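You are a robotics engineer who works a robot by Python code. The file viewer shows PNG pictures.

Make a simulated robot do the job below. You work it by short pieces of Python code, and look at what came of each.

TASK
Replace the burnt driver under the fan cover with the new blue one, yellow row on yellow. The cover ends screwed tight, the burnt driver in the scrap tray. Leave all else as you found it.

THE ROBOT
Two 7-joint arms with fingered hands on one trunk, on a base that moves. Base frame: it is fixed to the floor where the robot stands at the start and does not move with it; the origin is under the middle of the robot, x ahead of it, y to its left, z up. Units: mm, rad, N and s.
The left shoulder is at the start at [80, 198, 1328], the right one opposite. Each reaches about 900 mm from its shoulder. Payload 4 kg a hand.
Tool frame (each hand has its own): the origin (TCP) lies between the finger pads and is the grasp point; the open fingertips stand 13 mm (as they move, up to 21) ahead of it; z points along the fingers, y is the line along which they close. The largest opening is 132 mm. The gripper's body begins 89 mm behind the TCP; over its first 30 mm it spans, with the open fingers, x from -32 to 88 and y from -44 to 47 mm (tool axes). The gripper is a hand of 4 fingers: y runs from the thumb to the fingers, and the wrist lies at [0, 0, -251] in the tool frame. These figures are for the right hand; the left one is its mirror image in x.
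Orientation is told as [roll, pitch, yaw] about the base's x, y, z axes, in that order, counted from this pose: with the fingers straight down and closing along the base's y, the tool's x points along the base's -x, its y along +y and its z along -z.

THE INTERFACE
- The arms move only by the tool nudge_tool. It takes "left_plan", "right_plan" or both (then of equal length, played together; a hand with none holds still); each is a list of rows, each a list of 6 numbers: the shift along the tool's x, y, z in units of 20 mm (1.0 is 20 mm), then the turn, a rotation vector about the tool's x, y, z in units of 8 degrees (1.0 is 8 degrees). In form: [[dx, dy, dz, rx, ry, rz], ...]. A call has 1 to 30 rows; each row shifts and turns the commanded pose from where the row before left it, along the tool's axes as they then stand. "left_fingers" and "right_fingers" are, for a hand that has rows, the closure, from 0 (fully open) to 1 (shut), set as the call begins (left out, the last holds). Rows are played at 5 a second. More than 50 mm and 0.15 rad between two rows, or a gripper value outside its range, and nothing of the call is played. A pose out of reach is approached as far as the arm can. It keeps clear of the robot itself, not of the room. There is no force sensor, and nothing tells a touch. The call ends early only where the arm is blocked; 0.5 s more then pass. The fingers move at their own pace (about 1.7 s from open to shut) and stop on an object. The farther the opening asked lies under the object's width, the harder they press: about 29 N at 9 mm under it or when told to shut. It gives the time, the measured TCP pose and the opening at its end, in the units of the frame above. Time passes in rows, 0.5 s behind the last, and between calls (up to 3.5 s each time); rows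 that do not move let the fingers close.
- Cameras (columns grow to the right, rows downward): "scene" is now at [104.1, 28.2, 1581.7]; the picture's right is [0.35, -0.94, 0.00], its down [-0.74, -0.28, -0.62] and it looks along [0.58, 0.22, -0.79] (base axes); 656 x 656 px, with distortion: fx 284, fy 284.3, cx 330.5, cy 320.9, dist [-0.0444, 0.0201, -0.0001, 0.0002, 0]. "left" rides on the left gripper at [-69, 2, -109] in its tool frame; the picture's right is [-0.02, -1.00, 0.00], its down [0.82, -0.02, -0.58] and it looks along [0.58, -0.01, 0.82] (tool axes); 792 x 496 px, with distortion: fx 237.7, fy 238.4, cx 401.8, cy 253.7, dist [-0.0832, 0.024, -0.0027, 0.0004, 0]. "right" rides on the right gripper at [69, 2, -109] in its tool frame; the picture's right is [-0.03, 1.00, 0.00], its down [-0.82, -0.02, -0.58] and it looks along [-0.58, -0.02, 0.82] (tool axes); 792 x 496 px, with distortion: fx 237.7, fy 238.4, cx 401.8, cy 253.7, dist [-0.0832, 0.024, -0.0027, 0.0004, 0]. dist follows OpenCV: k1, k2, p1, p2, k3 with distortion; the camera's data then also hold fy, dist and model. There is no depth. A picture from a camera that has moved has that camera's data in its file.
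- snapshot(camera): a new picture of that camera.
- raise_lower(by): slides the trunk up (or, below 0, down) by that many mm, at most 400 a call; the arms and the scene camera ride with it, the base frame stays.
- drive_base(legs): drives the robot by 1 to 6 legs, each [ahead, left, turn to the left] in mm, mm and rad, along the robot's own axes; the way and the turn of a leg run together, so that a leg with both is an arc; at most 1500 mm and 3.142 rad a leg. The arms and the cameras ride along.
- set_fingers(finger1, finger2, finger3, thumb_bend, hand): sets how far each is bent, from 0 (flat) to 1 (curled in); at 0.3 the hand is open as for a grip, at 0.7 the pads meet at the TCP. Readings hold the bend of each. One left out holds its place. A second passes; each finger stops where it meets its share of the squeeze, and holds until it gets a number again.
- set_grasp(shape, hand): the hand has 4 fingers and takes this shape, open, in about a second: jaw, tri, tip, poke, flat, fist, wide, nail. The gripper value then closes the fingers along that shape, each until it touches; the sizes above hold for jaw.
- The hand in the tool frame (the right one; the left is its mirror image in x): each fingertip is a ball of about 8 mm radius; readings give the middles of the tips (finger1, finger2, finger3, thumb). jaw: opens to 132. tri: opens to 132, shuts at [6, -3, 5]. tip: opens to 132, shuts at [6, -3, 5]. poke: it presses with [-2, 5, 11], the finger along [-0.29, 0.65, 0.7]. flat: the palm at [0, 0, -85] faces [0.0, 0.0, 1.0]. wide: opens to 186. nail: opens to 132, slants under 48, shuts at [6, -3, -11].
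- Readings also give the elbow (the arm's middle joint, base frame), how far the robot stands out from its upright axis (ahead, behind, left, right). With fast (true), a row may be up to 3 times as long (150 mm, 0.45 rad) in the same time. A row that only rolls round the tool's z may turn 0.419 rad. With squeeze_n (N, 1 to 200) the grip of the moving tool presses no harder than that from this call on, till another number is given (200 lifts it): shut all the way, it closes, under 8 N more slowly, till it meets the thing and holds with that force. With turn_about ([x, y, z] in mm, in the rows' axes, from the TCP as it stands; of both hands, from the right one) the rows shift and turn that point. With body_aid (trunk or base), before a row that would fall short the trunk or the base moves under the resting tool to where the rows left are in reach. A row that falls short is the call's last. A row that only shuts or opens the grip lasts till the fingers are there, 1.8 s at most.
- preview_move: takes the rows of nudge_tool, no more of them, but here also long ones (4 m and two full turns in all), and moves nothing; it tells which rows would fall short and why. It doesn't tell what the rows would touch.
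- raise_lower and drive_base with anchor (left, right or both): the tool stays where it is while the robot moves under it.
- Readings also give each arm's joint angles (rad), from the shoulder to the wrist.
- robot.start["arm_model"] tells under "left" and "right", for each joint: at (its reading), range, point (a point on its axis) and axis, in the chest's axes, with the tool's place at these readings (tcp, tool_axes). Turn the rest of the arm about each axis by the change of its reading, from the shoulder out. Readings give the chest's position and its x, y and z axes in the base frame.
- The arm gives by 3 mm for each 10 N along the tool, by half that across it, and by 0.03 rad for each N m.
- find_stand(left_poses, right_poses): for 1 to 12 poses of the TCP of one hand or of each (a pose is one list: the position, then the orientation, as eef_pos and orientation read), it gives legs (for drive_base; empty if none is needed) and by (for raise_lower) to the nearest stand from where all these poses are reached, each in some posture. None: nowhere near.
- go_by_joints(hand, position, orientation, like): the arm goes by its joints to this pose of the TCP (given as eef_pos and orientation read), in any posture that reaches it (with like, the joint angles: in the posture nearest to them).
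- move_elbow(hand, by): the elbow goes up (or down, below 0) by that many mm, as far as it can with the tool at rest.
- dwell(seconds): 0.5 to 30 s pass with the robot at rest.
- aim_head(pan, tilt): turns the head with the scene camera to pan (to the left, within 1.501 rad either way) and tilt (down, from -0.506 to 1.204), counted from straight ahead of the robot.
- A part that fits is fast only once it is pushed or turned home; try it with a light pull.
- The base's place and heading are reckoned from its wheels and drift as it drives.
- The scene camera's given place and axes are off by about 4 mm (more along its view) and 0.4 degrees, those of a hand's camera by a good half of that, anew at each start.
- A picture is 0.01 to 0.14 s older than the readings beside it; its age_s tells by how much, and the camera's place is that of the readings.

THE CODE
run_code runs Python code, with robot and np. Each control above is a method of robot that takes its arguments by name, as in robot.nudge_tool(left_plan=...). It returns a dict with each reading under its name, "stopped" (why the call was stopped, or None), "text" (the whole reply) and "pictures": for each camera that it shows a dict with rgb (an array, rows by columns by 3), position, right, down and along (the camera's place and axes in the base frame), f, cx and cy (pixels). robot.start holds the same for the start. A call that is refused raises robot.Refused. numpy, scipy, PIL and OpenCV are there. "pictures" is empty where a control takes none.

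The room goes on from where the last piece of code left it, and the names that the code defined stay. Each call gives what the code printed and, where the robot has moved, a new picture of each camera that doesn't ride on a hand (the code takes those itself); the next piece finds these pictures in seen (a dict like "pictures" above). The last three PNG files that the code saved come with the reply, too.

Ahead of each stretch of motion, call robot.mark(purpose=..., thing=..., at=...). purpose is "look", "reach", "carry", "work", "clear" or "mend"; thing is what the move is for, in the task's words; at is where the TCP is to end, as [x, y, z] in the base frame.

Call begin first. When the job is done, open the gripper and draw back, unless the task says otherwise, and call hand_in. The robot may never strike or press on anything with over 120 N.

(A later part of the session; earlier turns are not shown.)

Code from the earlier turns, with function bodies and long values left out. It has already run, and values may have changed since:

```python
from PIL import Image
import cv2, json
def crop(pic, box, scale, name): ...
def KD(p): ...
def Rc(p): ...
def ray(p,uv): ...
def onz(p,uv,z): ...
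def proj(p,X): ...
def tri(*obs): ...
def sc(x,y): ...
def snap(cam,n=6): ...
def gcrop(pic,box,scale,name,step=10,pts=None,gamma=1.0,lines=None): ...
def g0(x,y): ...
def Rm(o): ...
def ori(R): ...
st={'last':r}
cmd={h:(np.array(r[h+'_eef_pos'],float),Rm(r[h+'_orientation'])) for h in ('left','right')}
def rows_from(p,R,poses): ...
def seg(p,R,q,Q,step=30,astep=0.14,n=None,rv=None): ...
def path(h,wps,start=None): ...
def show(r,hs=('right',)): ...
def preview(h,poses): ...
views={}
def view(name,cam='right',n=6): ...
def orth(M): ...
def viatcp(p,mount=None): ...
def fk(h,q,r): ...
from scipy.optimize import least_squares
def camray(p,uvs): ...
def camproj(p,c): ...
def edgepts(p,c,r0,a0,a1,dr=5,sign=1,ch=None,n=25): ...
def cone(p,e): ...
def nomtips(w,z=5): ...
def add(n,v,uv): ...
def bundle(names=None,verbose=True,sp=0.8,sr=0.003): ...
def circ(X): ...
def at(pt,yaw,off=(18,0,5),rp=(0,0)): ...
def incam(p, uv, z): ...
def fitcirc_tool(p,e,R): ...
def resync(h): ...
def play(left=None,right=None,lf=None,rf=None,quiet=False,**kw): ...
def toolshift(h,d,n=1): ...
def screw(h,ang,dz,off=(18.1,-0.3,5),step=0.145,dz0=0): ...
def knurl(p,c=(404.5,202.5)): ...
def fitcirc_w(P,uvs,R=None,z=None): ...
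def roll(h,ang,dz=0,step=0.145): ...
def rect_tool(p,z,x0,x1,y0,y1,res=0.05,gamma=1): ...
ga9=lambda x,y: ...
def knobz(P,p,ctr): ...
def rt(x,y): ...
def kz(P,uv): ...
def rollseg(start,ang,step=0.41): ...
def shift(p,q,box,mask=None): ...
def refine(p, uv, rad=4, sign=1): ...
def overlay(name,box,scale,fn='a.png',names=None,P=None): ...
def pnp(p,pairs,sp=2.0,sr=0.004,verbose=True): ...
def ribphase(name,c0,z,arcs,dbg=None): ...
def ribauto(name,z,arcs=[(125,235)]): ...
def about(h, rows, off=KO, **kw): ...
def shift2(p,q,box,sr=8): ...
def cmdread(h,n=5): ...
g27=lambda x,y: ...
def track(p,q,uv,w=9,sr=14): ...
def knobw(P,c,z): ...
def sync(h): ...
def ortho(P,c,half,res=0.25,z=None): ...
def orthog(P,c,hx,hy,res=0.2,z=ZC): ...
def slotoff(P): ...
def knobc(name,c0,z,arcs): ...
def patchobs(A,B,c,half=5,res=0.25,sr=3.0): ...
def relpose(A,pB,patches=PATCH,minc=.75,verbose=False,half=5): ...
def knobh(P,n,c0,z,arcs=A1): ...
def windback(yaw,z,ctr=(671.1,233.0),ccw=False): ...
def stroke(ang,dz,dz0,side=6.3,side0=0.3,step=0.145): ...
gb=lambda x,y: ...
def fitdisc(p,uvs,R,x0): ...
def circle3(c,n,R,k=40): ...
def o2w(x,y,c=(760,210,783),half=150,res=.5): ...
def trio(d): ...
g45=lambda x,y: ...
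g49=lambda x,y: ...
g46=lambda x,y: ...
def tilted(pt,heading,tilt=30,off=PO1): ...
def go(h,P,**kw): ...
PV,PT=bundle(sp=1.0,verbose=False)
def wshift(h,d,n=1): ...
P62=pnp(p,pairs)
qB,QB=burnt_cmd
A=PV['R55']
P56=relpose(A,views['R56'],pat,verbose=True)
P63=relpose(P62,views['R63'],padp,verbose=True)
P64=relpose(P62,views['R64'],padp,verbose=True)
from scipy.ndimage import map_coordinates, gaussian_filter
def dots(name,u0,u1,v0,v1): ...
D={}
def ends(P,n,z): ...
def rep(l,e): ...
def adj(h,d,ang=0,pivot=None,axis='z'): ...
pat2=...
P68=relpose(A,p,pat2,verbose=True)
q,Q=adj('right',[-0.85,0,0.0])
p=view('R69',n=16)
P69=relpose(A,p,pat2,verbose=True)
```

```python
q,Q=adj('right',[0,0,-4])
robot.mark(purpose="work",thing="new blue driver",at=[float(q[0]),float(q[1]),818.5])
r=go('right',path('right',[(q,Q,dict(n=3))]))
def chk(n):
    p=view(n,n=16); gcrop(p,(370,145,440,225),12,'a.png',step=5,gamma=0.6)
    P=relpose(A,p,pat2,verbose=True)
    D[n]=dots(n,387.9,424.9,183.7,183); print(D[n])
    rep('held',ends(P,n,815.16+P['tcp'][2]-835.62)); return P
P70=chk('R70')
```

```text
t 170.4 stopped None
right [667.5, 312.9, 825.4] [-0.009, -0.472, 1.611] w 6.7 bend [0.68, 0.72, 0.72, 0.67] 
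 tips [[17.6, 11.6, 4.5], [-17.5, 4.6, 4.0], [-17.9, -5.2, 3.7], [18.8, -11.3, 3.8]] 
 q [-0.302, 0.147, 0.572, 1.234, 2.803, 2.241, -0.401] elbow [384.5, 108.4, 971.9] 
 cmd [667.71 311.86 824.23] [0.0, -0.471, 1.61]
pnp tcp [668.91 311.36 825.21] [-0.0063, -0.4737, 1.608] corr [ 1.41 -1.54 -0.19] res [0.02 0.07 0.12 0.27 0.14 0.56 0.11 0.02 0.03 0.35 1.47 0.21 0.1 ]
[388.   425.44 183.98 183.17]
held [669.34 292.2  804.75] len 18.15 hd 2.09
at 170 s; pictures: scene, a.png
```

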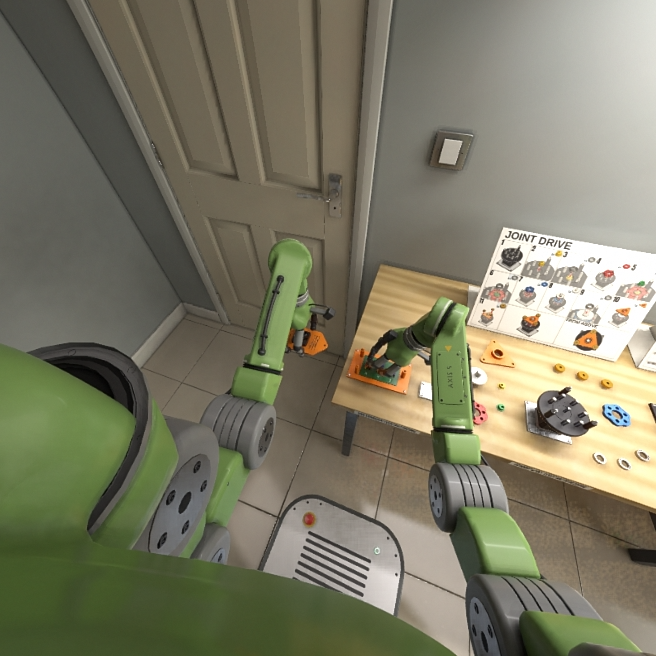

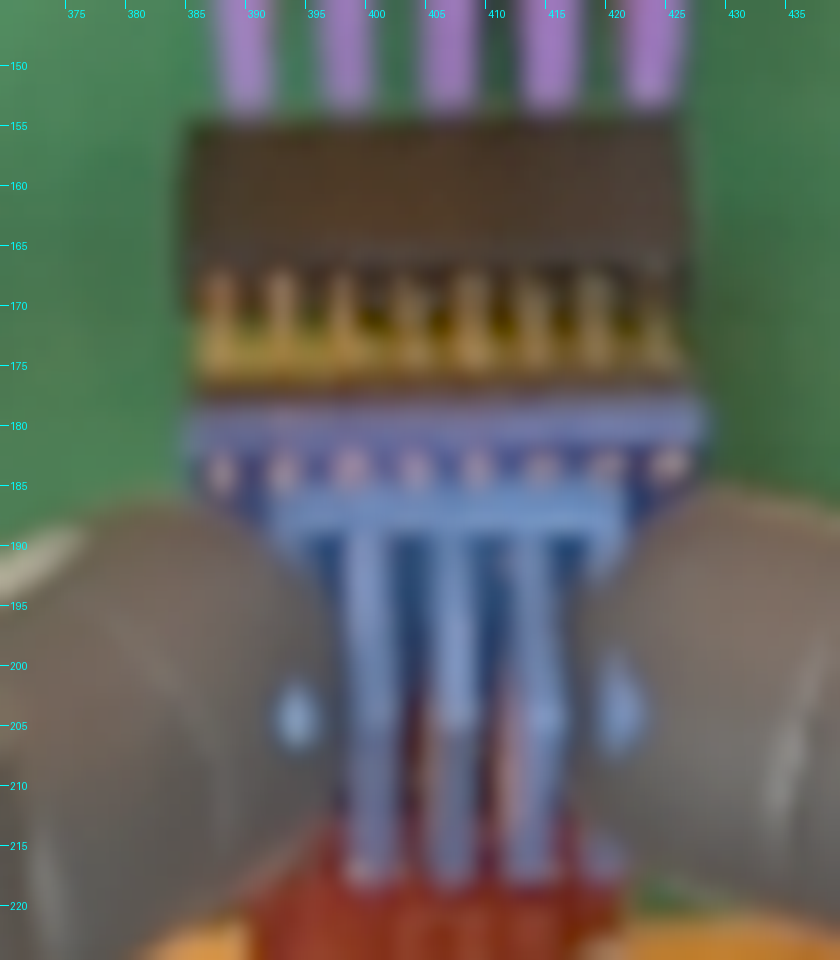

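```python
q,Q=adj('right',[0.2,-0.9,-4])
r=go('right',path('right',[(q,Q,dict(n=3))]))
P71=chk('R71')
```

```text
t 171.1 stopped None
right [667.7, 312.2, 824.4] [-0.01, -0.472, 1.612] w 6.6 bend [0.68, 0.72, 0.72, 0.67] 
 tips [[17.6, 11.6, 4.5], [-17.5, 4.6, 4.0], [-17.9, -5.2, 3.7], [18.8, -11.3, 3.8]] 
 q [-0.302, 0.148, 0.569, 1.232, 2.808, 2.234, -0.401] elbow [385.2, 111.2, 970.4] 
 cmd [667.91 310.96 820.23] [0.0, -0.471, 1.61]
pnp tcp [668.96 311.05 824.05] [-0.0076, -0.4745, 1.6089] corr [ 1.26 -1.15 -0.35] res [0.02 0.08 0.11 0.28 0.02 0.26 0.09 0.12 0.13 0.44 1.15 0.11 0.32]
[388.03 425.69 185.04 183.19]
held [669.37 292.25 803.59] len 18.32 hd 4.38
at 171 s; pictures: scene, a.png
```

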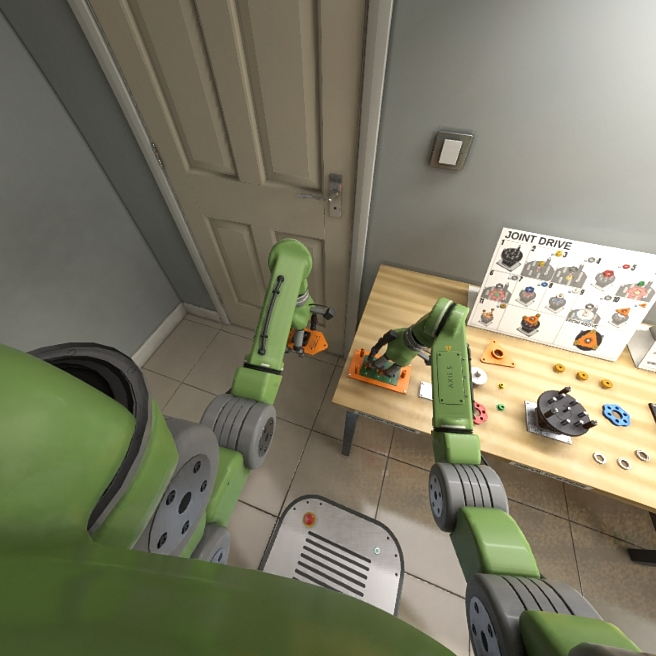

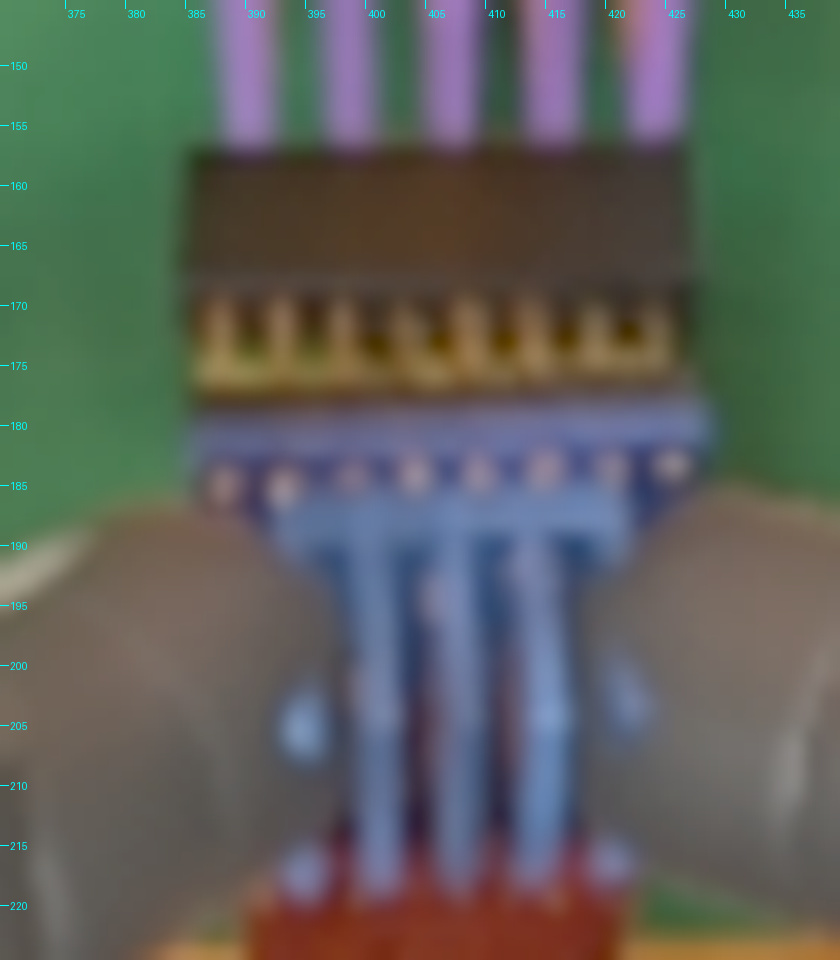

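```python
q,Q=adj('right',[0.2,-0.3,-5])
r=go('right',path('right',[(q,Q,dict(n=3))]))
P72=chk('R72')
```

```text
t 172.0 stopped None
right [667.4, 311.5, 821.6] [-0.009, -0.474, 1.608] w 6.9 bend [0.68, 0.72, 0.72, 0.67] 
 tips [[17.6, 11.6, 4.5], [-17.5, 4.6, 4.0], [-17.9, -5.2, 3.7], [17.3, -11.0, 4.5]] 
 q [-0.3, 0.148, 0.562, 1.23, 2.813, 2.224, -0.398] elbow [383.1, 108.8, 968.7] 
 cmd [668.11 310.66 815.23] [0.0, -0.471, 1.61]
pnp tcp [668.62 310.76 821.69] [-0.0076, -0.4729, 1.6079] corr [ 1.22 -0.74  0.09] res [0.08 0.09 0.05 0.07 0.1  0.15 0.07 0.13 0.03 0.15 0.43 0.11 0.19]
[387.92 425.19 187.41 184.15]
held [669.16 293.11 801.23] len 18.36 hd 7.43
at 172 s; pictures: scene, a.png
```

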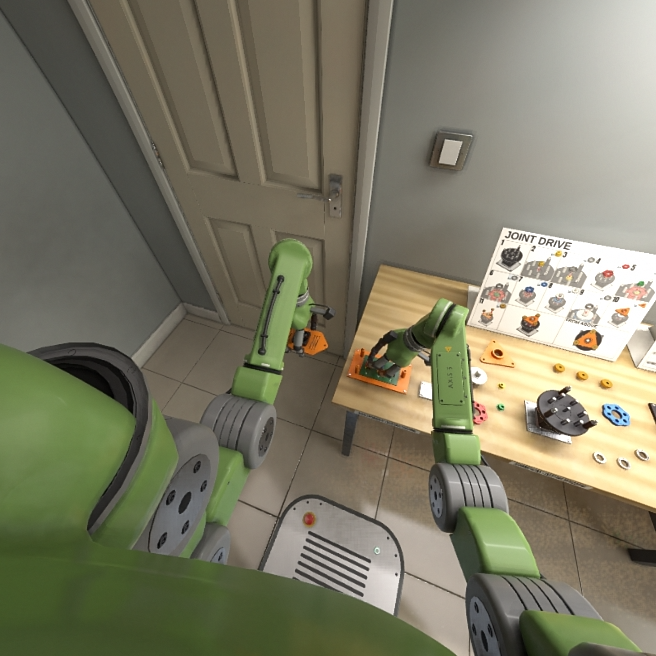

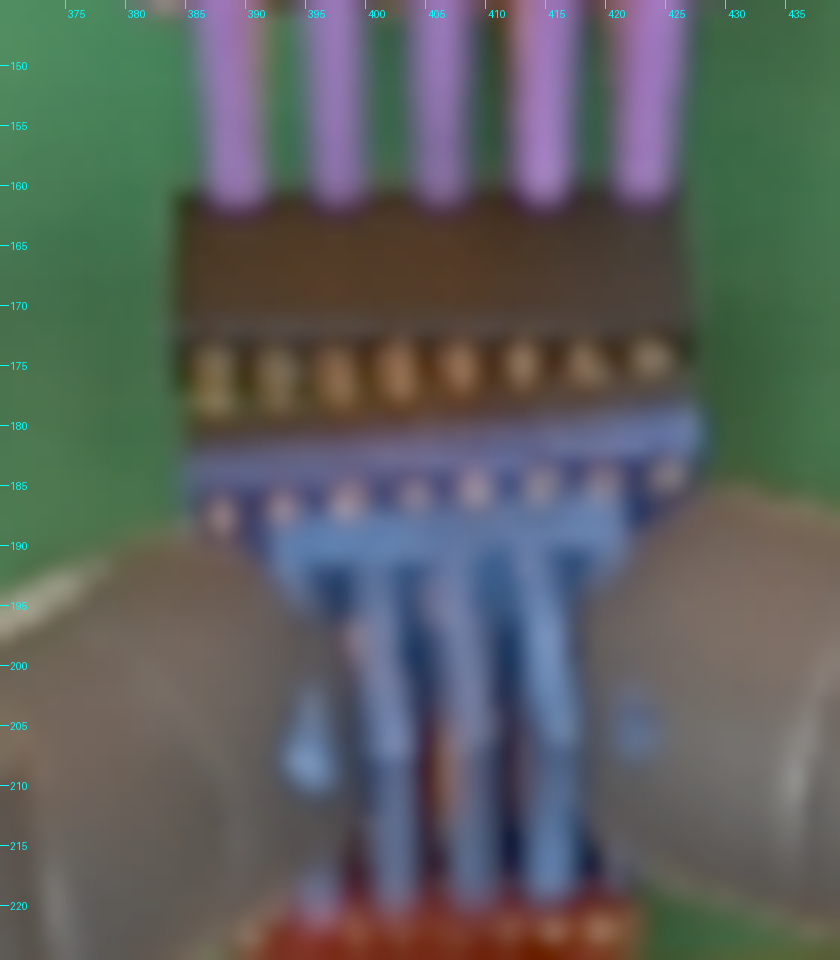

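```python
q,Q=adj('right',[0.6,0,-4],2.0,pivot=[669.0,298.3,790],axis='y')
print(q,ori(Q))
r=go('right',path('right',[(q,Q,dict(n=3))]))
P73=chk('R73')
```

```text
[669.59 310.66 811.24] [ 0.04 -0.47  1.59]
t 173.0 stopped None
right [670.0, 311.5, 819.9] [0.037, -0.471, 1.591] w 6.9 bend [0.68, 0.72, 0.72, 0.67] 
 tips [[17.6, 11.6, 4.5], [-17.5, 4.6, 4.0], [-17.9, -5.2, 3.7], [17.3, -11.0, 4.5]] 
 q [-0.295, 0.19, 0.55, 1.175, 2.808, 2.253, -0.412] elbow [391.7, 109.4, 973.8] 
 cmd [669.59 310.66 811.24] [0.039, -0.472, 1.592]
pnp tcp [670.01 310.64 818.92] [0.0367, -0.469, 1.5906] corr [ 0.01 -0.86 -0.98] res [0.12 0.21 0.33 0.15 0.42 0.53 0.02 0.21 0.03 0.81 3.73 0.42 0.24]
[387.98 425.45 187.51 183.76]
held [669.69 292.88 798.46] len 18.46 hd 6.21
at 173 s; pictures: scene, a.png
```

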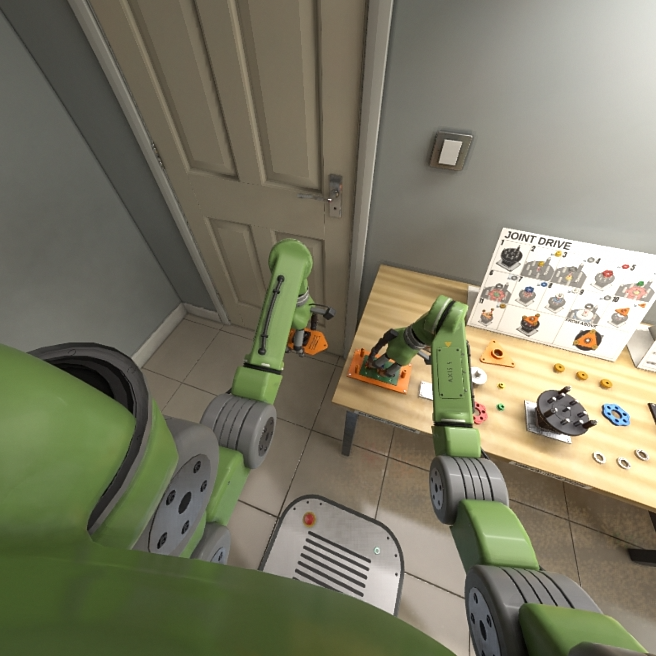

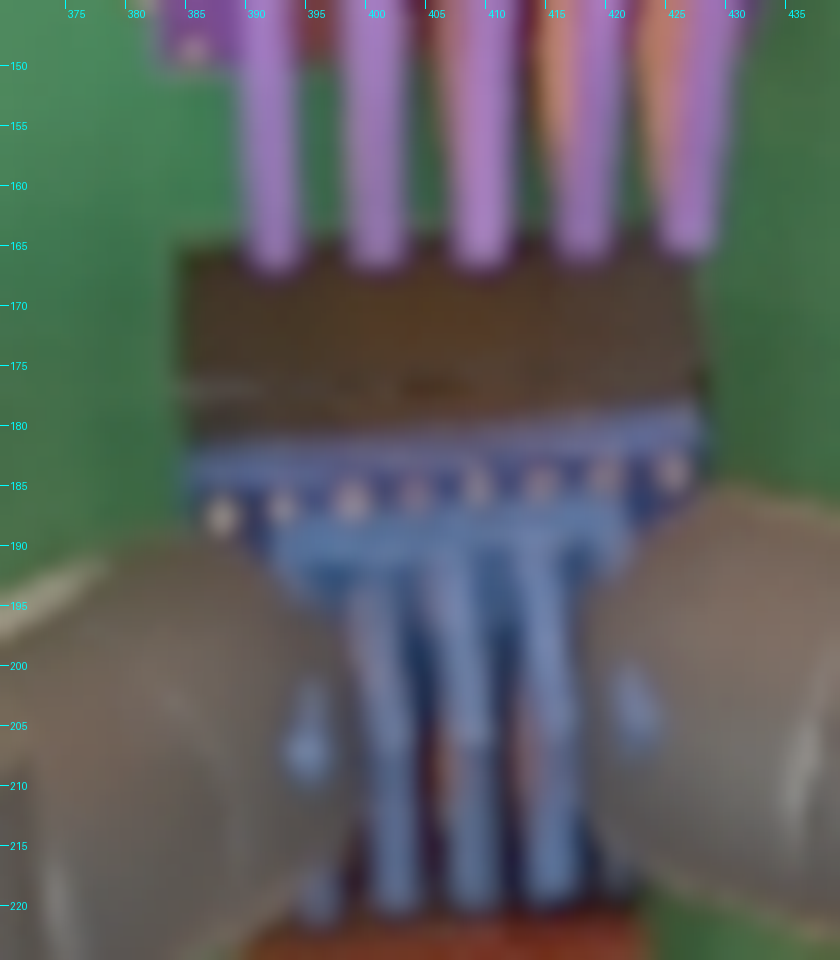

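```python
ref=ends(A,'R55',800.0); print(ref)
def hz(P,n):
    d=D[n]; out=[]
    for uv,y in [((d[0],d[2]),ref[0,1]),((d[1],d[3]),ref[1,1])]:
        o,v=ray(P,uv); out.append(o+v*(y-o[1])/v[1])
    return np.round(out,2)
for P,n in [(P56,'R56'),(P69,'R69'),(P70,'R70'),(P71,'R71'),(P72,'R72'),(P73,'R73')]: print(n,hz(P,n).tolist())
```

```text
[[678.63 291.67 800.  ]
 [660.45 291.1  800.  ]]
R56 [[678.47, 291.67, 800.08], [660.39, 291.1, 799.76]]
R69 [[678.72, 291.67, 806.14], [660.79, 291.1, 806.06]]
R70 [[678.36, 291.67, 805.58], [660.4, 291.1, 805.5]]
R71 [[678.43, 291.67, 804.82], [660.31, 291.1, 804.03]]
R72 [[678.11, 291.67, 803.71], [660.18, 291.1, 802.02]]
R73 [[678.82, 291.67, 800.56], [660.67, 291.1, 799.22]]
at 173 s; pictures: none, as the robot has not moved
```

```python
q,Q=adj('right',[0.2,0,-4])
r=go('right',path('right',[(q,Q,dict(n=2))]))
P74=chk('R74'); print(hz(P74,'R74').tolist())
```

```text
t 173.6 stopped None
right [670.2, 311.2, 819.9] [0.038, -0.469, 1.591] w 7.0 bend [0.68, 0.72, 0.72, 0.67] 
 tips [[17.7, 12.4, 3.2], [-17.5, 4.6, 4.0], [-17.9, -5.2, 3.7], [18.2, -9.8, 3.4]] 
 q [-0.297, 0.195, 0.545, 1.171, 2.81, 2.246, -0.41] elbow [395.1, 113.8, 975.4] 
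 cmd [669.79 310.66 807.24] [0.039, -0.472, 1.592]
pnp tcp [670.68 311.09 818.26] [0.0367, -0.4674, 1.5911] corr [ 0.48 -0.11 -1.64] res [0.13 0.18 0.33 0.12 0.39 0.4  0.04 0.19 0.15 0.89 3.78 0.33 0.31]
[389.55 426.88 186.66 184.01]
held [669.6  293.14 797.8 ] len 18.33 hd 3.93
[[678.72, 291.67, 799.82], [660.75, 291.1, 799.18]]
at 174 s; pictures: scene, a.png
```

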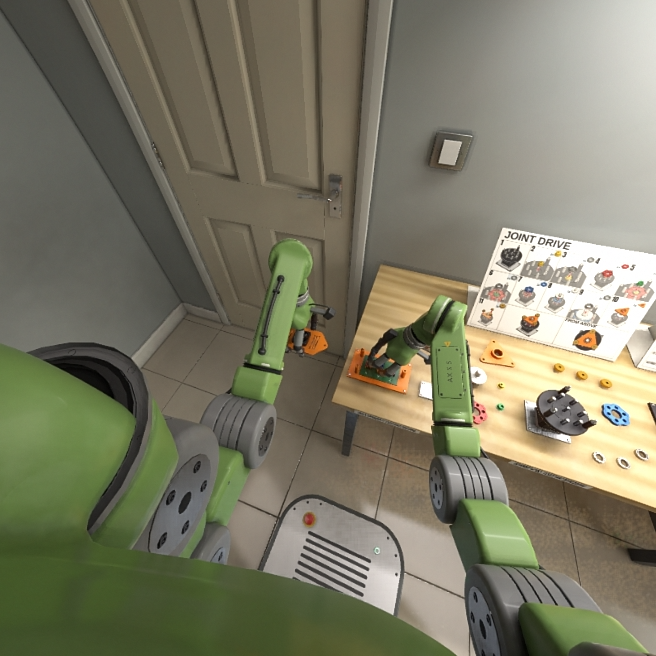

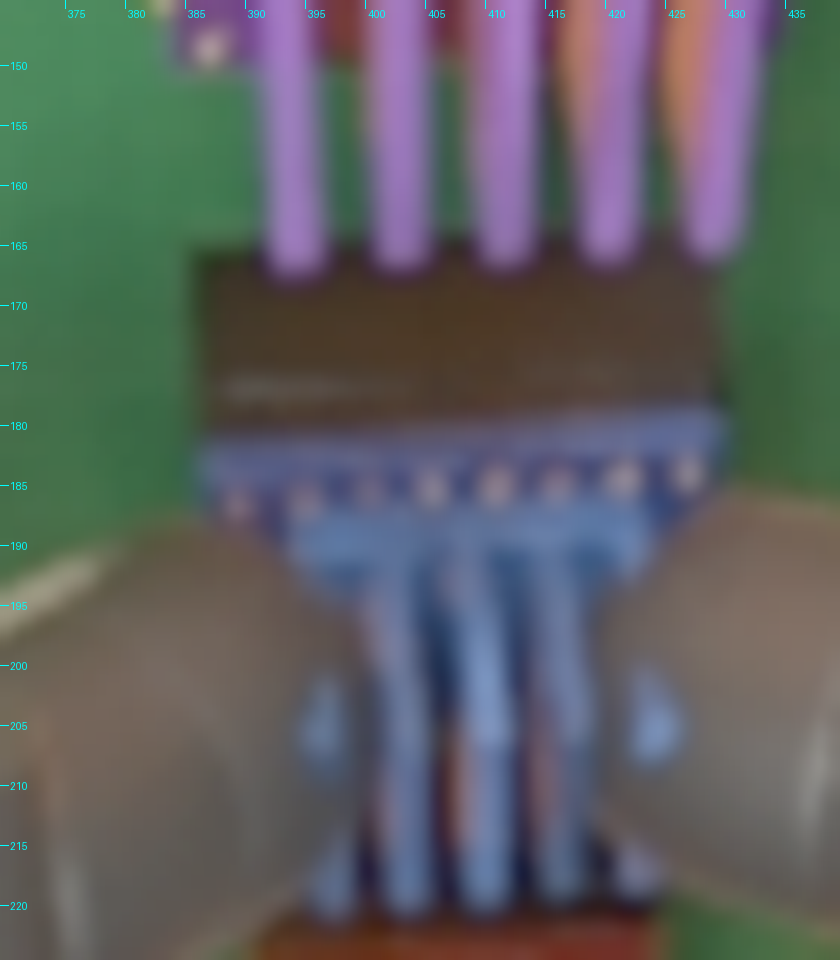

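```python
robot.mark(purpose="clear",thing="new blue driver",at=[669.5,311.5,850.0])
q,Q=adj('right',[-0.5,1.0,12.6])
r=go('right',path('right',[(q,Q,dict(n=2))]),quiet=True)
r=go('right',[cmd['right']]*3+path('right',[(q+np.array([0,0,4]),QB,dict(n=1))]),rf=0.76)
p=view('R75',n=16); gcrop(p,(365,80,450,250),6,'a.png',step=10,gamma=0.6)
gcrop(views['R55'],(365,80,450,250),6,'b.png',step=10,gamma=0.6)
P75=relpose(A,p,pat2,verbose=True)
```

```text
t 176.7 stopped None
right [670.0, 312.0, 825.0] [-0.005, -0.473, 1.597] w 31.7 bend [0.61, 0.61, 0.61, 0.6] 
 tips [[18.1, 24.2, 5.7], [-18.0, 22.8, 5.4], [-17.8, -23.2, 5.5], [18.6, -23.7, 5.1]] 
 q [-0.302, 0.147, 0.567, 1.236, 2.81, 2.229, -0.384] elbow [382.2, 107.2, 970.5] 
 cmd [669.29 311.66 823.84] [0.0, -0.471, 1.594]
pnp tcp [670.03 311.33 823.7 ] [-0.0039, -0.4762, 1.5943] corr [ 0.03 -0.67 -1.3 ] res [0.09 0.07 0.14 0.3  0.04 0.19 0.13 0.17 0.14 0.38 1.12 0.09 0.25]
at 177 s; pictures: scene, a.png, b.png
```

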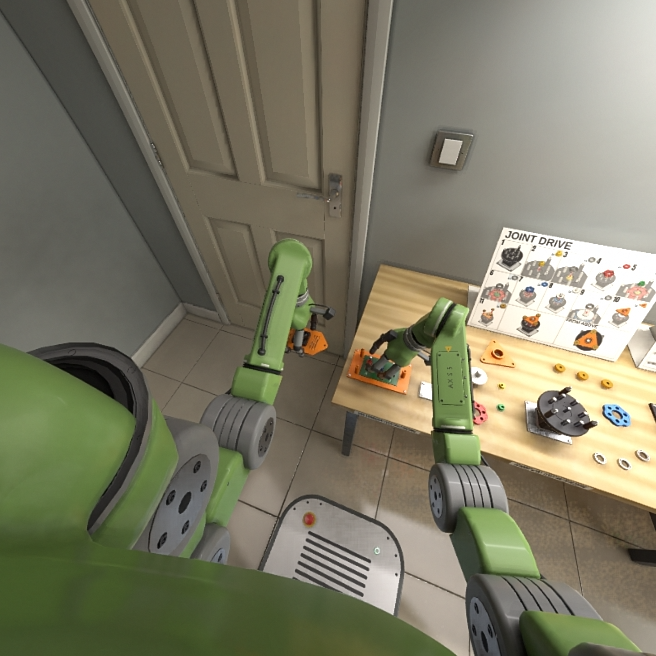

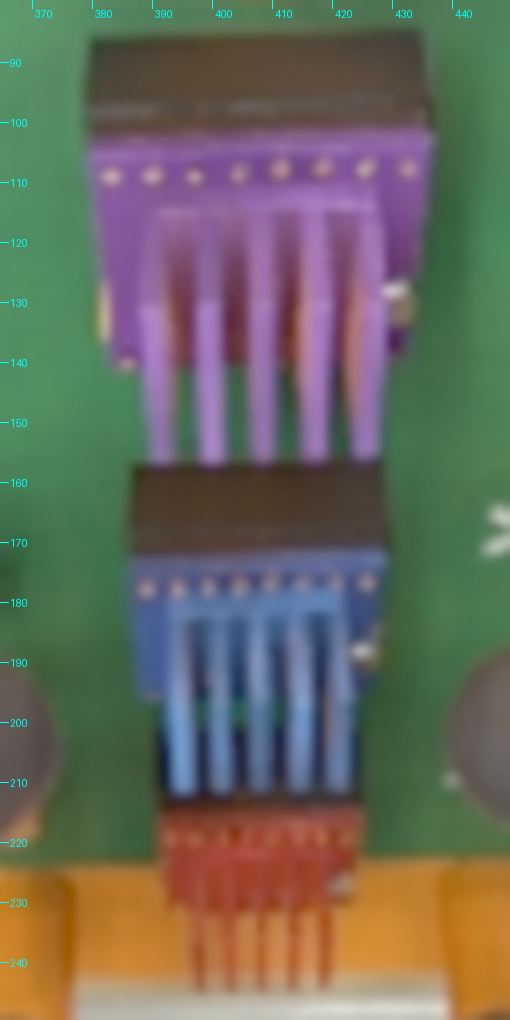

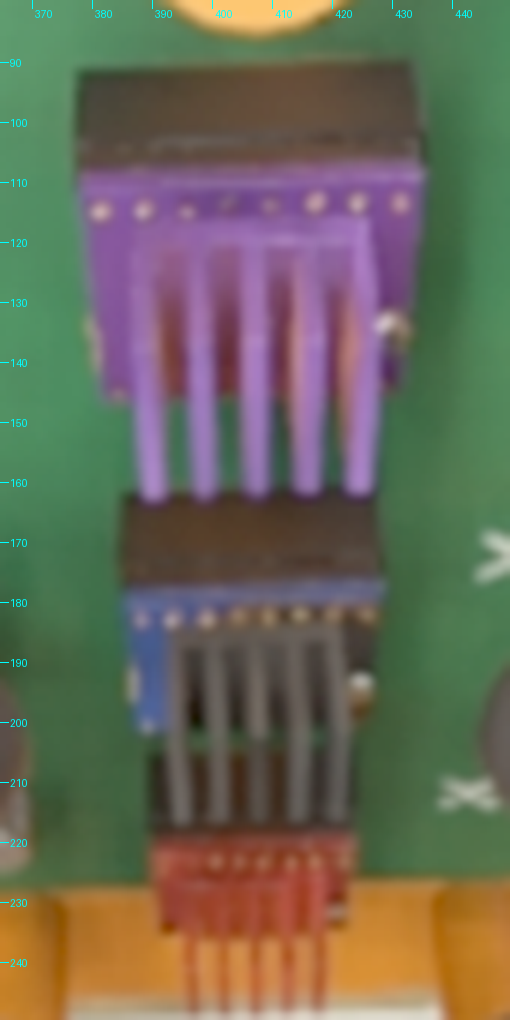

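```python
D['R75']=dots('R75',389,425.8,177.9,176.7); print(D['R75'],hz(P75,'R75').tolist())
print(robot.start['arm_model']['right'])
print(st['last']['text'])
```

```text
[388.86 425.58 177.88 176.61] [[678.86, 291.67, 799.91], [660.91, 291.1, 799.77]]
{'at': [-0.44052, 0.16284, 0.69359, 1.2048, 1.84691, 2.85972, 0.71681], 'range': [[-1.8675, 1.8675], [-1.15192, 2.16421], [-0.45379, 1.65806], [0.03491, 2.56563], [-2.86234, 2.86234], [-2.86234, 2.86234], [-3.00197, 3.00197]], 'point': [[77.5, -198.8, 100.1], [77.6, -198.7, 0.1], [102.6, -187.0, -165.6], [238.8, -122.7, -248.1], [332.1, -78.8, -233.7], [497.5, -0.8, -135.6], [497.6, -0.8, -205.6]], 'axis': [[0.0018, 0.0009, -1.0], [0.4263, -0.9046, -0.0001], [0.4263, -0.9046, -0.0001], [0.4263, -0.9046, -0.0001], [0.7971, 0.3757, 0.4727], [0.6543, 0.5694, -0.4977], [0.0028, 0.0012, -1.0]], 'slides': [False, False, False, False, False, False, False], 'tcp': [498.2, -0.6, -386.9], 'tool_axes': [[-1.0, 0.0, -0.0028], [0.0, 1.0, 0.0011], [0.0028, 0.0012, -1.0]]}
clock: 176.7
left_eef_pos: [628.7, 511.7, 888.2]
left_orientation: [-0.001, -0.003, -1.528]
left_grip_width: 66.7
left_shape: jaw
left_bend: [0.5, 0.5, 0.5, 0.49]
left_fingertips: [[-17.4, 39.1, 4.9], [18.6, 41.3, 4.5], [18.3, -42.0, 5.2], [-18.7, -41.7, 5.7]]
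left_joint angles: [0.14, -0.375, 1.513, 0.873, 1.141, -2.688, 1.047]
left_elbow: [337.7, 470.7, 1041.5]
right_eef_pos: [670.0, 312.0, 825.0]
right_orientation: [-0.005, -0.473, 1.597]
right_grip_width: 31.7
right_shape: jaw
right_bend: [0.61, 0.61, 0.61, 0.6]
right_fingertips: [[18.1, 24.2, 5.7], [-18.0, 22.8, 5.4], [-17.8, -23.2, 5.5], [18.6, -23.7, 5.1]]
right_joint angles: [-0.302, 0.147, 0.567, 1.236, 2.81, 2.229, -0.384]
right_elbow: [382.2, 107.2, 970.5]
right joints allow a turn about the tool's z of: [3.316, -2.618]
trunk travel left (down, up): [-649.0, 191.0]
robot x, y, heading: [155.9, 263.8, -0.004]
stands out: [583.0, 275.0, 312.0, 282.0]
chest position: [152.4, 261.4, 1239.2]
chest axes: [[1.0, -0.0044, -0.0021], [0.0043, 1.0, -0.0006], [0.0021, 0.0005, 1.0]]
head pan, tilt: [0.36, 0.901]
at 177 s; pictures: none, as the robot has not moved
```

```python
print([(k,np.round(views[k]['tcp']).tolist(),np.round(ori(views[k]['R']),2).tolist()) for k in views if 'tcp' in views[k] and (k.startswith('L') or (k[1:3].isdigit() and 38<=int(k[1:3])<=54))])
S=np.array([749,167,792.])
for k in views:
    if 'tcp' in views[k] and k[1:3].isdigit() and int(k[1:3])>=43:
        P_=viatcp(views[k]); c=(S-P_['position'])@Rc(P_)
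        if c[2]>0: print(k,np.round(proj(P_,S)[0]),round(np.linalg.norm(c)))
P_=viatcp(views['L4']); u=proj(P_,[671,233,822])[0]; print(u)
gcrop(views['L4'],(int(u[0])-40,int(u[1])-40,int(u[0])+40,int(u[1])+40),10,'a.png')
gcrop(views['L5'],(int(u[0])-40,int(u[1])-40,int(u[0])+40,int(u[1])+40),10,'b.png')
gcrop(views['L5'],(200,0,600,400),2.4,'c.png',step=50)
```

```text
[('R38', [666.0, 215.0, 842.0], [-0.0, 0.0, -1.88]), ('R39', [662.0, 218.0, 841.0], [-0.01, 0.01, -1.88]), ('R40', [683.0, 244.0, 841.0], [0.0, 0.0, 1.0]), ('R41', [655.0, 226.0, 842.0], [-0.01, -0.0, -2.33]), ('R42', [654.0, 224.0, 842.0], [-0.01, -0.01, -2.33]), ('R43', [665.0, 216.0, 841.0], [-0.0, 0.01, -1.89]), ('R44', [664.0, 217.0, 841.0], [0.0, 0.01, -1.88]), ('R45', [688.0, 246.0, 843.0], [0.0, -0.0, 1.0]), ('R46', [751.0, 168.0, 806.0], [0.0, -0.01, 1.57]), ('L1', [651.0, 402.0, 918.0], [-0.0, -0.0, -1.57]), ('R47', [750.0, 167.0, 799.0], [0.0, -0.0, 1.57]), ('R48', [749.0, 169.0, 798.0], [0.0, -0.01, 1.57]), ('R49', [725.0, 113.0, 865.0], [0.0, -0.01, 1.57]), ('L2', [667.0, 310.0, 874.0], [0.0, 0.0, -1.58]), ('L3', [670.0, 298.0, 826.0], [-0.0, -0.0, -1.53]), ('L4', [669.0, 299.0, 826.0], [-0.0, -0.0, -1.53]), ('L5', [669.0, 297.0, 835.0], [0.0, -0.0, -1.53]), ('R50', [676.0, 232.0, 871.0], [0.0, -0.0, 1.57]), ('L6', [629.0, 511.0, 890.0], [-0.0, -0.0, -1.53]), ('R51', [670.0, 280.0, 815.0], [0.0, -0.0, 1.59]), ('R52', [669.0, 282.0, 815.0], [-0.0, -0.0, 1.59]), ('R53', [668.0, 280.0, 831.0], [0.0, -0.0, 1.59]), ('R54', [668.0, 302.0, 837.0], [0.0, -0.43, 1.59])]
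R43 [533. 227.] 200
R44 [535. 228.] 201
R45 [257. 157.] 183
R46 [411. 225.] 134
R47 [409. 233.] 128
R48 [407. 231.] 127
R49 [379. 249.] 214
R50 [293.  94.] 196
R51 [166. -97.] 155
R52 [ 155. -112.] 156
R53 [197. -62.] 169
R54 [ -8784. -13010.] 140
R55 [-7676480. -9914504.] 126
R56 [-55368290. -71737209.] 127
R57 [-3760068. -4970233.] 128
R58 [-308097. -454033.] 140
R59 [501. -13.] 121
R60 [519.   3.] 100
R61 [483. -10.] 142
R62 [188.  95.] 165
R63 [164. 133.] 147
R64 [163. 133.] 147
R65 [-260343. -368743.] 137
R66 [ -807782. -1172439.] 129
R67 [ -807782. -1172439.] 129
R68 [-1935897. -2673032.] 130
R69 [-1871145. -2610429.] 131
R70 [-6016551. -8238223.] 130
R71 [-5236246. -7120464.] 129
R72 [ -7946922. -10355398.] 127
R73 [-46761019. -60300996.] 122
R74 [-30692295. -39721524.] 122
R75 [-2543312. -3456964.] 128
[411.83 100.63]
at 177 s; pictures: a.png, b.png, c.png
```

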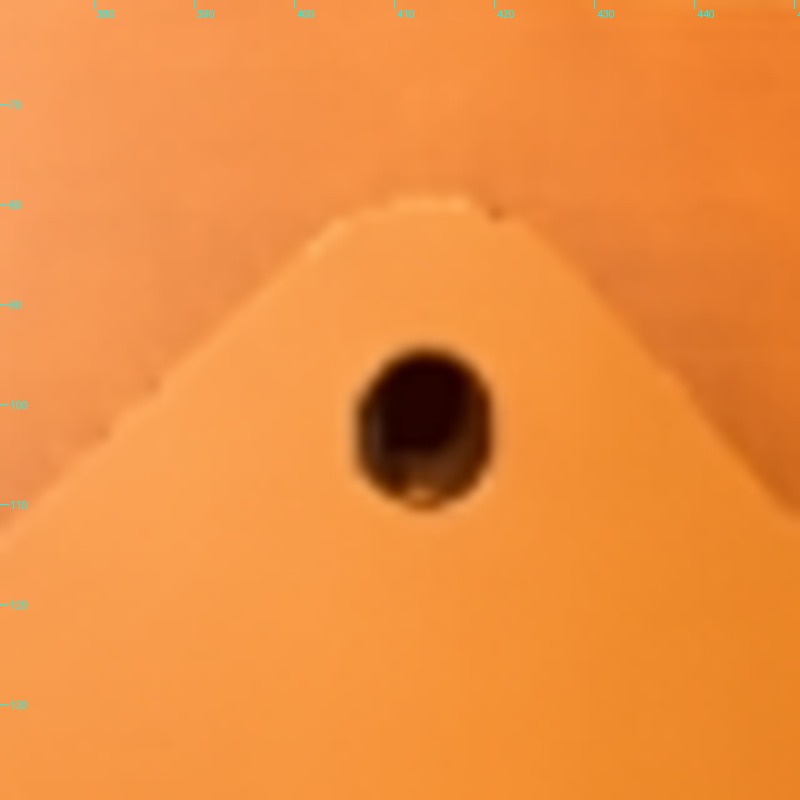

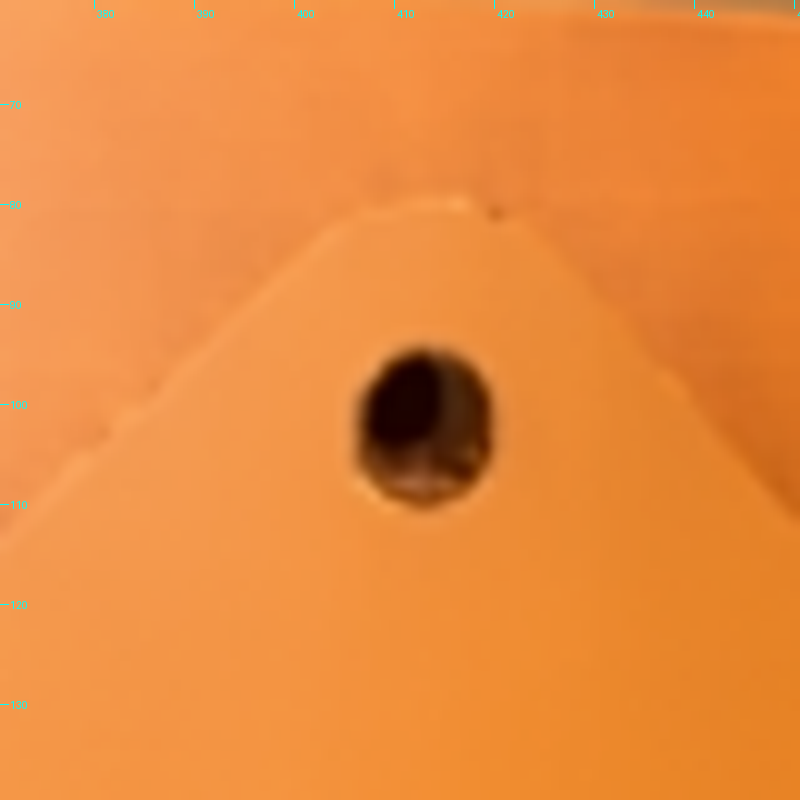

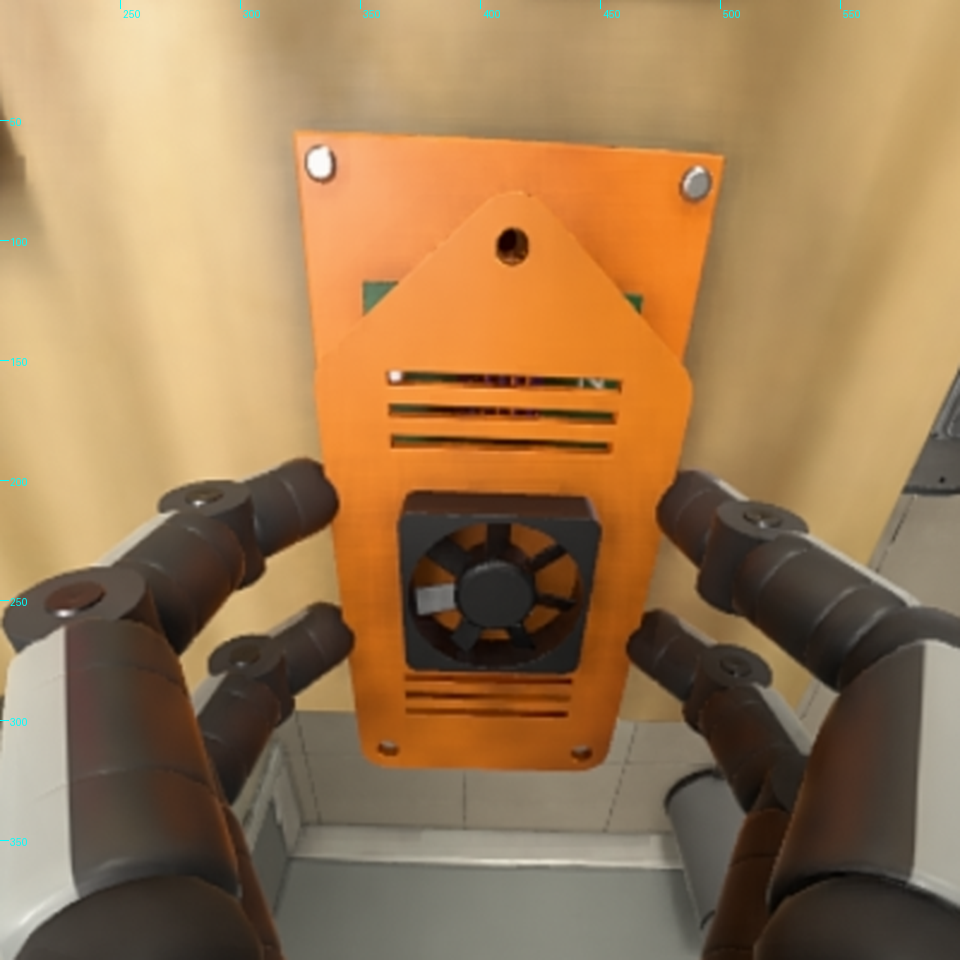

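```python
ims=[]; FS={}
for k in ['R49','R50','R62','R64']:
    P_=PV.get(k) or {'R62':P62,'R64':P64}[k]; u=proj(P_,S)[0]; box=(int(u[0])-32,int(u[1])-32,int(u[0])+32,int(u[1])+32)
    FS[k]=gcrop(views[k],box,7.5,'/tmp/t.png',step=10,gamma=0.6); ims.append(Image.open('/tmp/t.png').copy()); print(k,box,np.round(P_['position']))
W=Image.new('RGB',(ims[0].width*2,ims[0].height*2))
for i,im in enumerate(ims): W.paste(im,((i%2)*im.width,(i//2)*im.height))
W.save('a.png')
s=view('S61','scene',n=12); u=proj(s,S)[0]; gcrop(s,(int(u[0])-40,int(u[1])-40,int(u[0])+40,int(u[1])+40),10,'b.png')
```

```text
R49 (346, 215, 410, 279) [726.  48. 969.]
R50 (258, 61, 322, 125) [677. 167. 973.]
R62 (155, 62, 219, 126) [685.  71. 909.]
R64 (132, 100, 196, 164) [684.  70. 882.]
at 177 s; pictures: t.png, a.png, b.png
```

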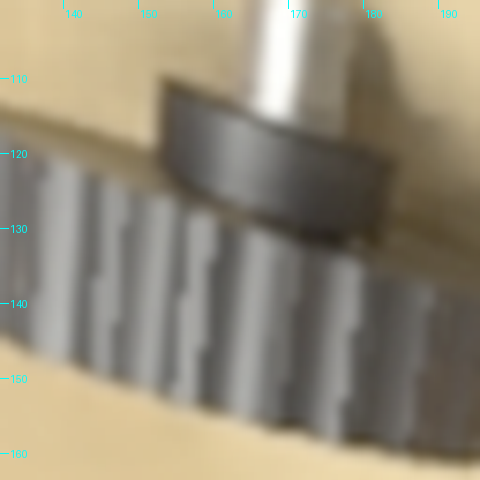

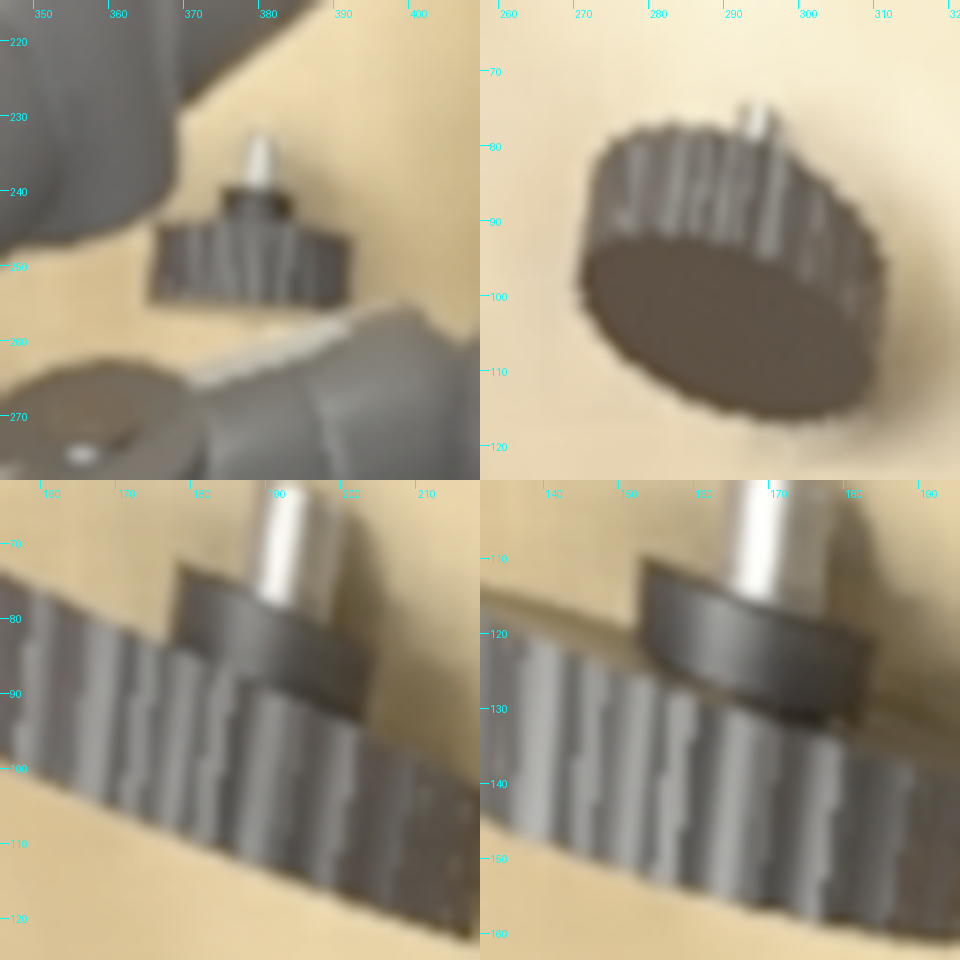

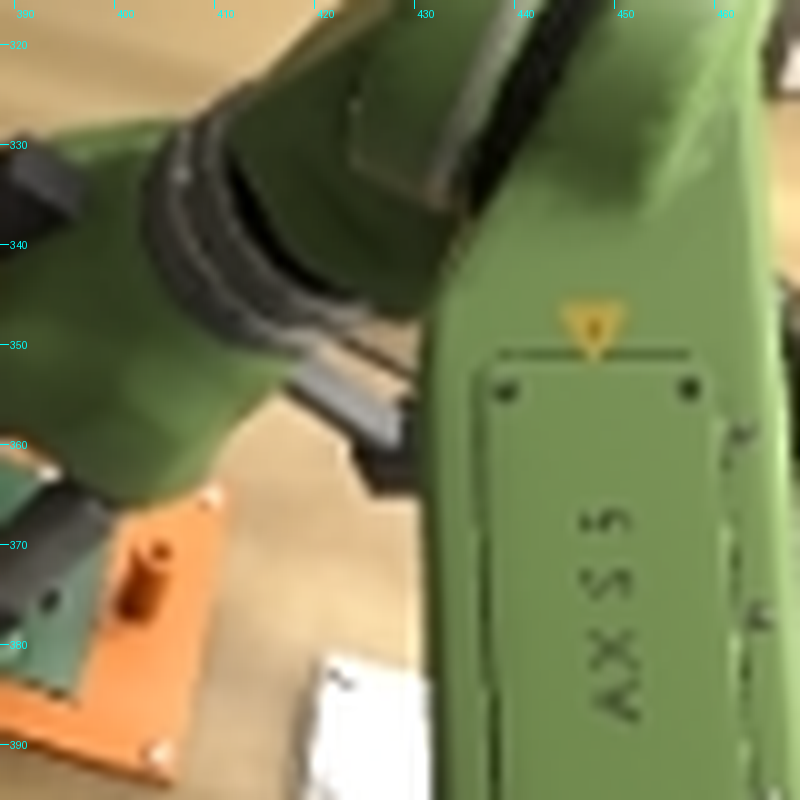

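```python
def basis(a):
    a=a/np.linalg.norm(a); e=np.cross(a,[0.01,0.02,1] if abs(a[2])<.9 else [1,0,0]); e/=np.linalg.norm(e); return a,e,np.cross(a,e)
def circ(c,a,r,n=90):
    a,e,f=basis(a); t=np.linspace(0,2*np.pi,n,endpoint=False); return c+r*(np.outer(np.cos(t),e)+np.outer(np.sin(t),f))
def axv(th,ph): return np.array([np.sin(th)*np.cos(ph),np.sin(th)*np.sin(ph),np.cos(th)])
def hull(P,c,a,r,h0,h1):
    U=proj(P,np.r_[circ(c-a*h0,a,r),circ(c-a*h1,a,r)]).astype(np.float32); return cv2.convexHull(U)[:,0]
def sdist(H,pts): return np.array([cv2.pointPolygonTest(H[:,None],(float(u),float(v)),True) for u,v in pts])
def edgepts(name,H,sr=4,minc=25,skip=None):
    a=views[name]['rgb'].astype(float); g=(a[...,0]-a[...,2])/(a.sum(2)+30)*600+a.sum(2)/6
    out=[]; ctr=H.mean(0); Hc=np.r_[H,H[:1]]; L=np.r_[0,np.cumsum(np.linalg.norm(np.diff(Hc,axis=0),axis=1))]
    for s in np.arange(0,L[-1],2.0):
        q=lambda s:np.array([np.interp(s%L[-1],L,Hc[:,0]),np.interp(s%L[-1],L,Hc[:,1])])
        p_=q(s); t=q(s+1)-q(s-1); n=np.array([t[1],-t[0]]); n/=np.linalg.norm(n)
        if n@(p_-ctr)<0: n=-n
        d=np.arange(-sr,sr+.01,.1); pr=map_coordinates(g,[p_[1]+n[1]*d,p_[0]+n[0]*d],order=3); gr=np.gradient(pr,.1); i=np.argmax(gr)
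        if gr[i]>minc and 3<i<len(d)-4: out.append(p_+n*d[i])
    return np.array(out)
PS={'R49':PV['R49'],'R50':PV['R50'],'R62':P62,'R63':P63,'R64':P64}
x=np.array([749,171,795.5,0.75,np.pi/2,12.2,10.0])
for it,sr in enumerate([7,5,3,2.5]):
    E={k:edgepts(k,hull(P_,x[:3],axv(x[3],x[4]),x[5],0,x[6]),sr=sr,minc=18) for k,P_ in PS.items()}
    s=least_squares(lambda x:np.concatenate([sdist(hull(PS[k],x[:3],axv(x[3],x[4]),x[5],0,x[6]),E[k]) for k in PS]),x,loss='cauchy',f_scale=.7,diff_step=None,x_scale=[1,1,1,.05,.05,1,1],jac='3-point') if False else None
    def res(x): return np.concatenate([sdist(hull(PS[k],x[:3],axv(x[3],x[4]),x[5],0,x[6]),E[k]) for k in PS])
    def jac(x):
        h=np.array([.05,.05,.05,.003,.003,.05,.05]); return np.array([(res(x+np.eye(7)[i]*h[i])-res(x-np.eye(7)[i]*h[i]))/(2*h[i]) for i in range(7)]).T
    s=least_squares(res,x,jac=jac,loss='cauchy',f_scale=.8,x_scale=[1,1,1,.05,.05,1,1]); x=s.x
    print(np.round(x,3),np.degrees(x[3:5]),np.median(abs(res(x))),[len(e) for e in E.values()])
xs=x.copy()
def showscrew(PS,x,fn,L=19.5,half=55,sc=4.3):
    ims=[]
    for k,P_ in PS.items():
        a=axv(x[3],x[4]); u=proj(P_,x[:3]-8*a)[0]; box=(int(u[0])-half,int(u[1])-half,int(u[0])+half,int(u[1])+half)
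        ls=[hull(P_,x[:3],a,x[5],0,x[6]),hull(P_,x[:3],a,4.5,x[6],x[6]+3),hull(P_,x[:3],a,2,x[6]+3,L)]
        gcrop(views[k],box,sc,'/tmp/t.png',step=20,gamma=0.6,lines=[np.r_[l,l[:1]] for l in ls]); ims.append(Image.open('/tmp/t.png').copy())
    W=Image.new('RGB',(ims[0].width*2,ims[0].height*((len(ims)+1)//2)))
    for i,im in enumerate(ims): W.paste(im,((i%2)*im.width,(i//2)*im.height))
    W.save(fn)
showscrew({k:PS[k] for k in ['R49','R50','R62','R64']},x,'a.png')
```

```text
[750.89 175.72 793.49   0.82   1.5   12.17  13.55] [47.24 86.1 ] 0.5920626115480021 [36, 53, 60, 34, 45]
[750.22 174.2  793.95   0.94   1.45  12.01  11.54] [53.78 83.09] 0.5044487946865404 [30, 47, 65, 72, 71]
[749.69 173.15 794.39   0.98   1.44  11.91  10.65] [55.89 82.37] 0.47581959816702923 [26, 43, 53, 71, 73]
[749.64 173.02 794.35   0.98   1.44  11.91  10.44] [56.41 82.2 ] 0.48974277409379174 [27, 41, 52, 73, 74]
at 177 s; pictures: t.png, a.png
```

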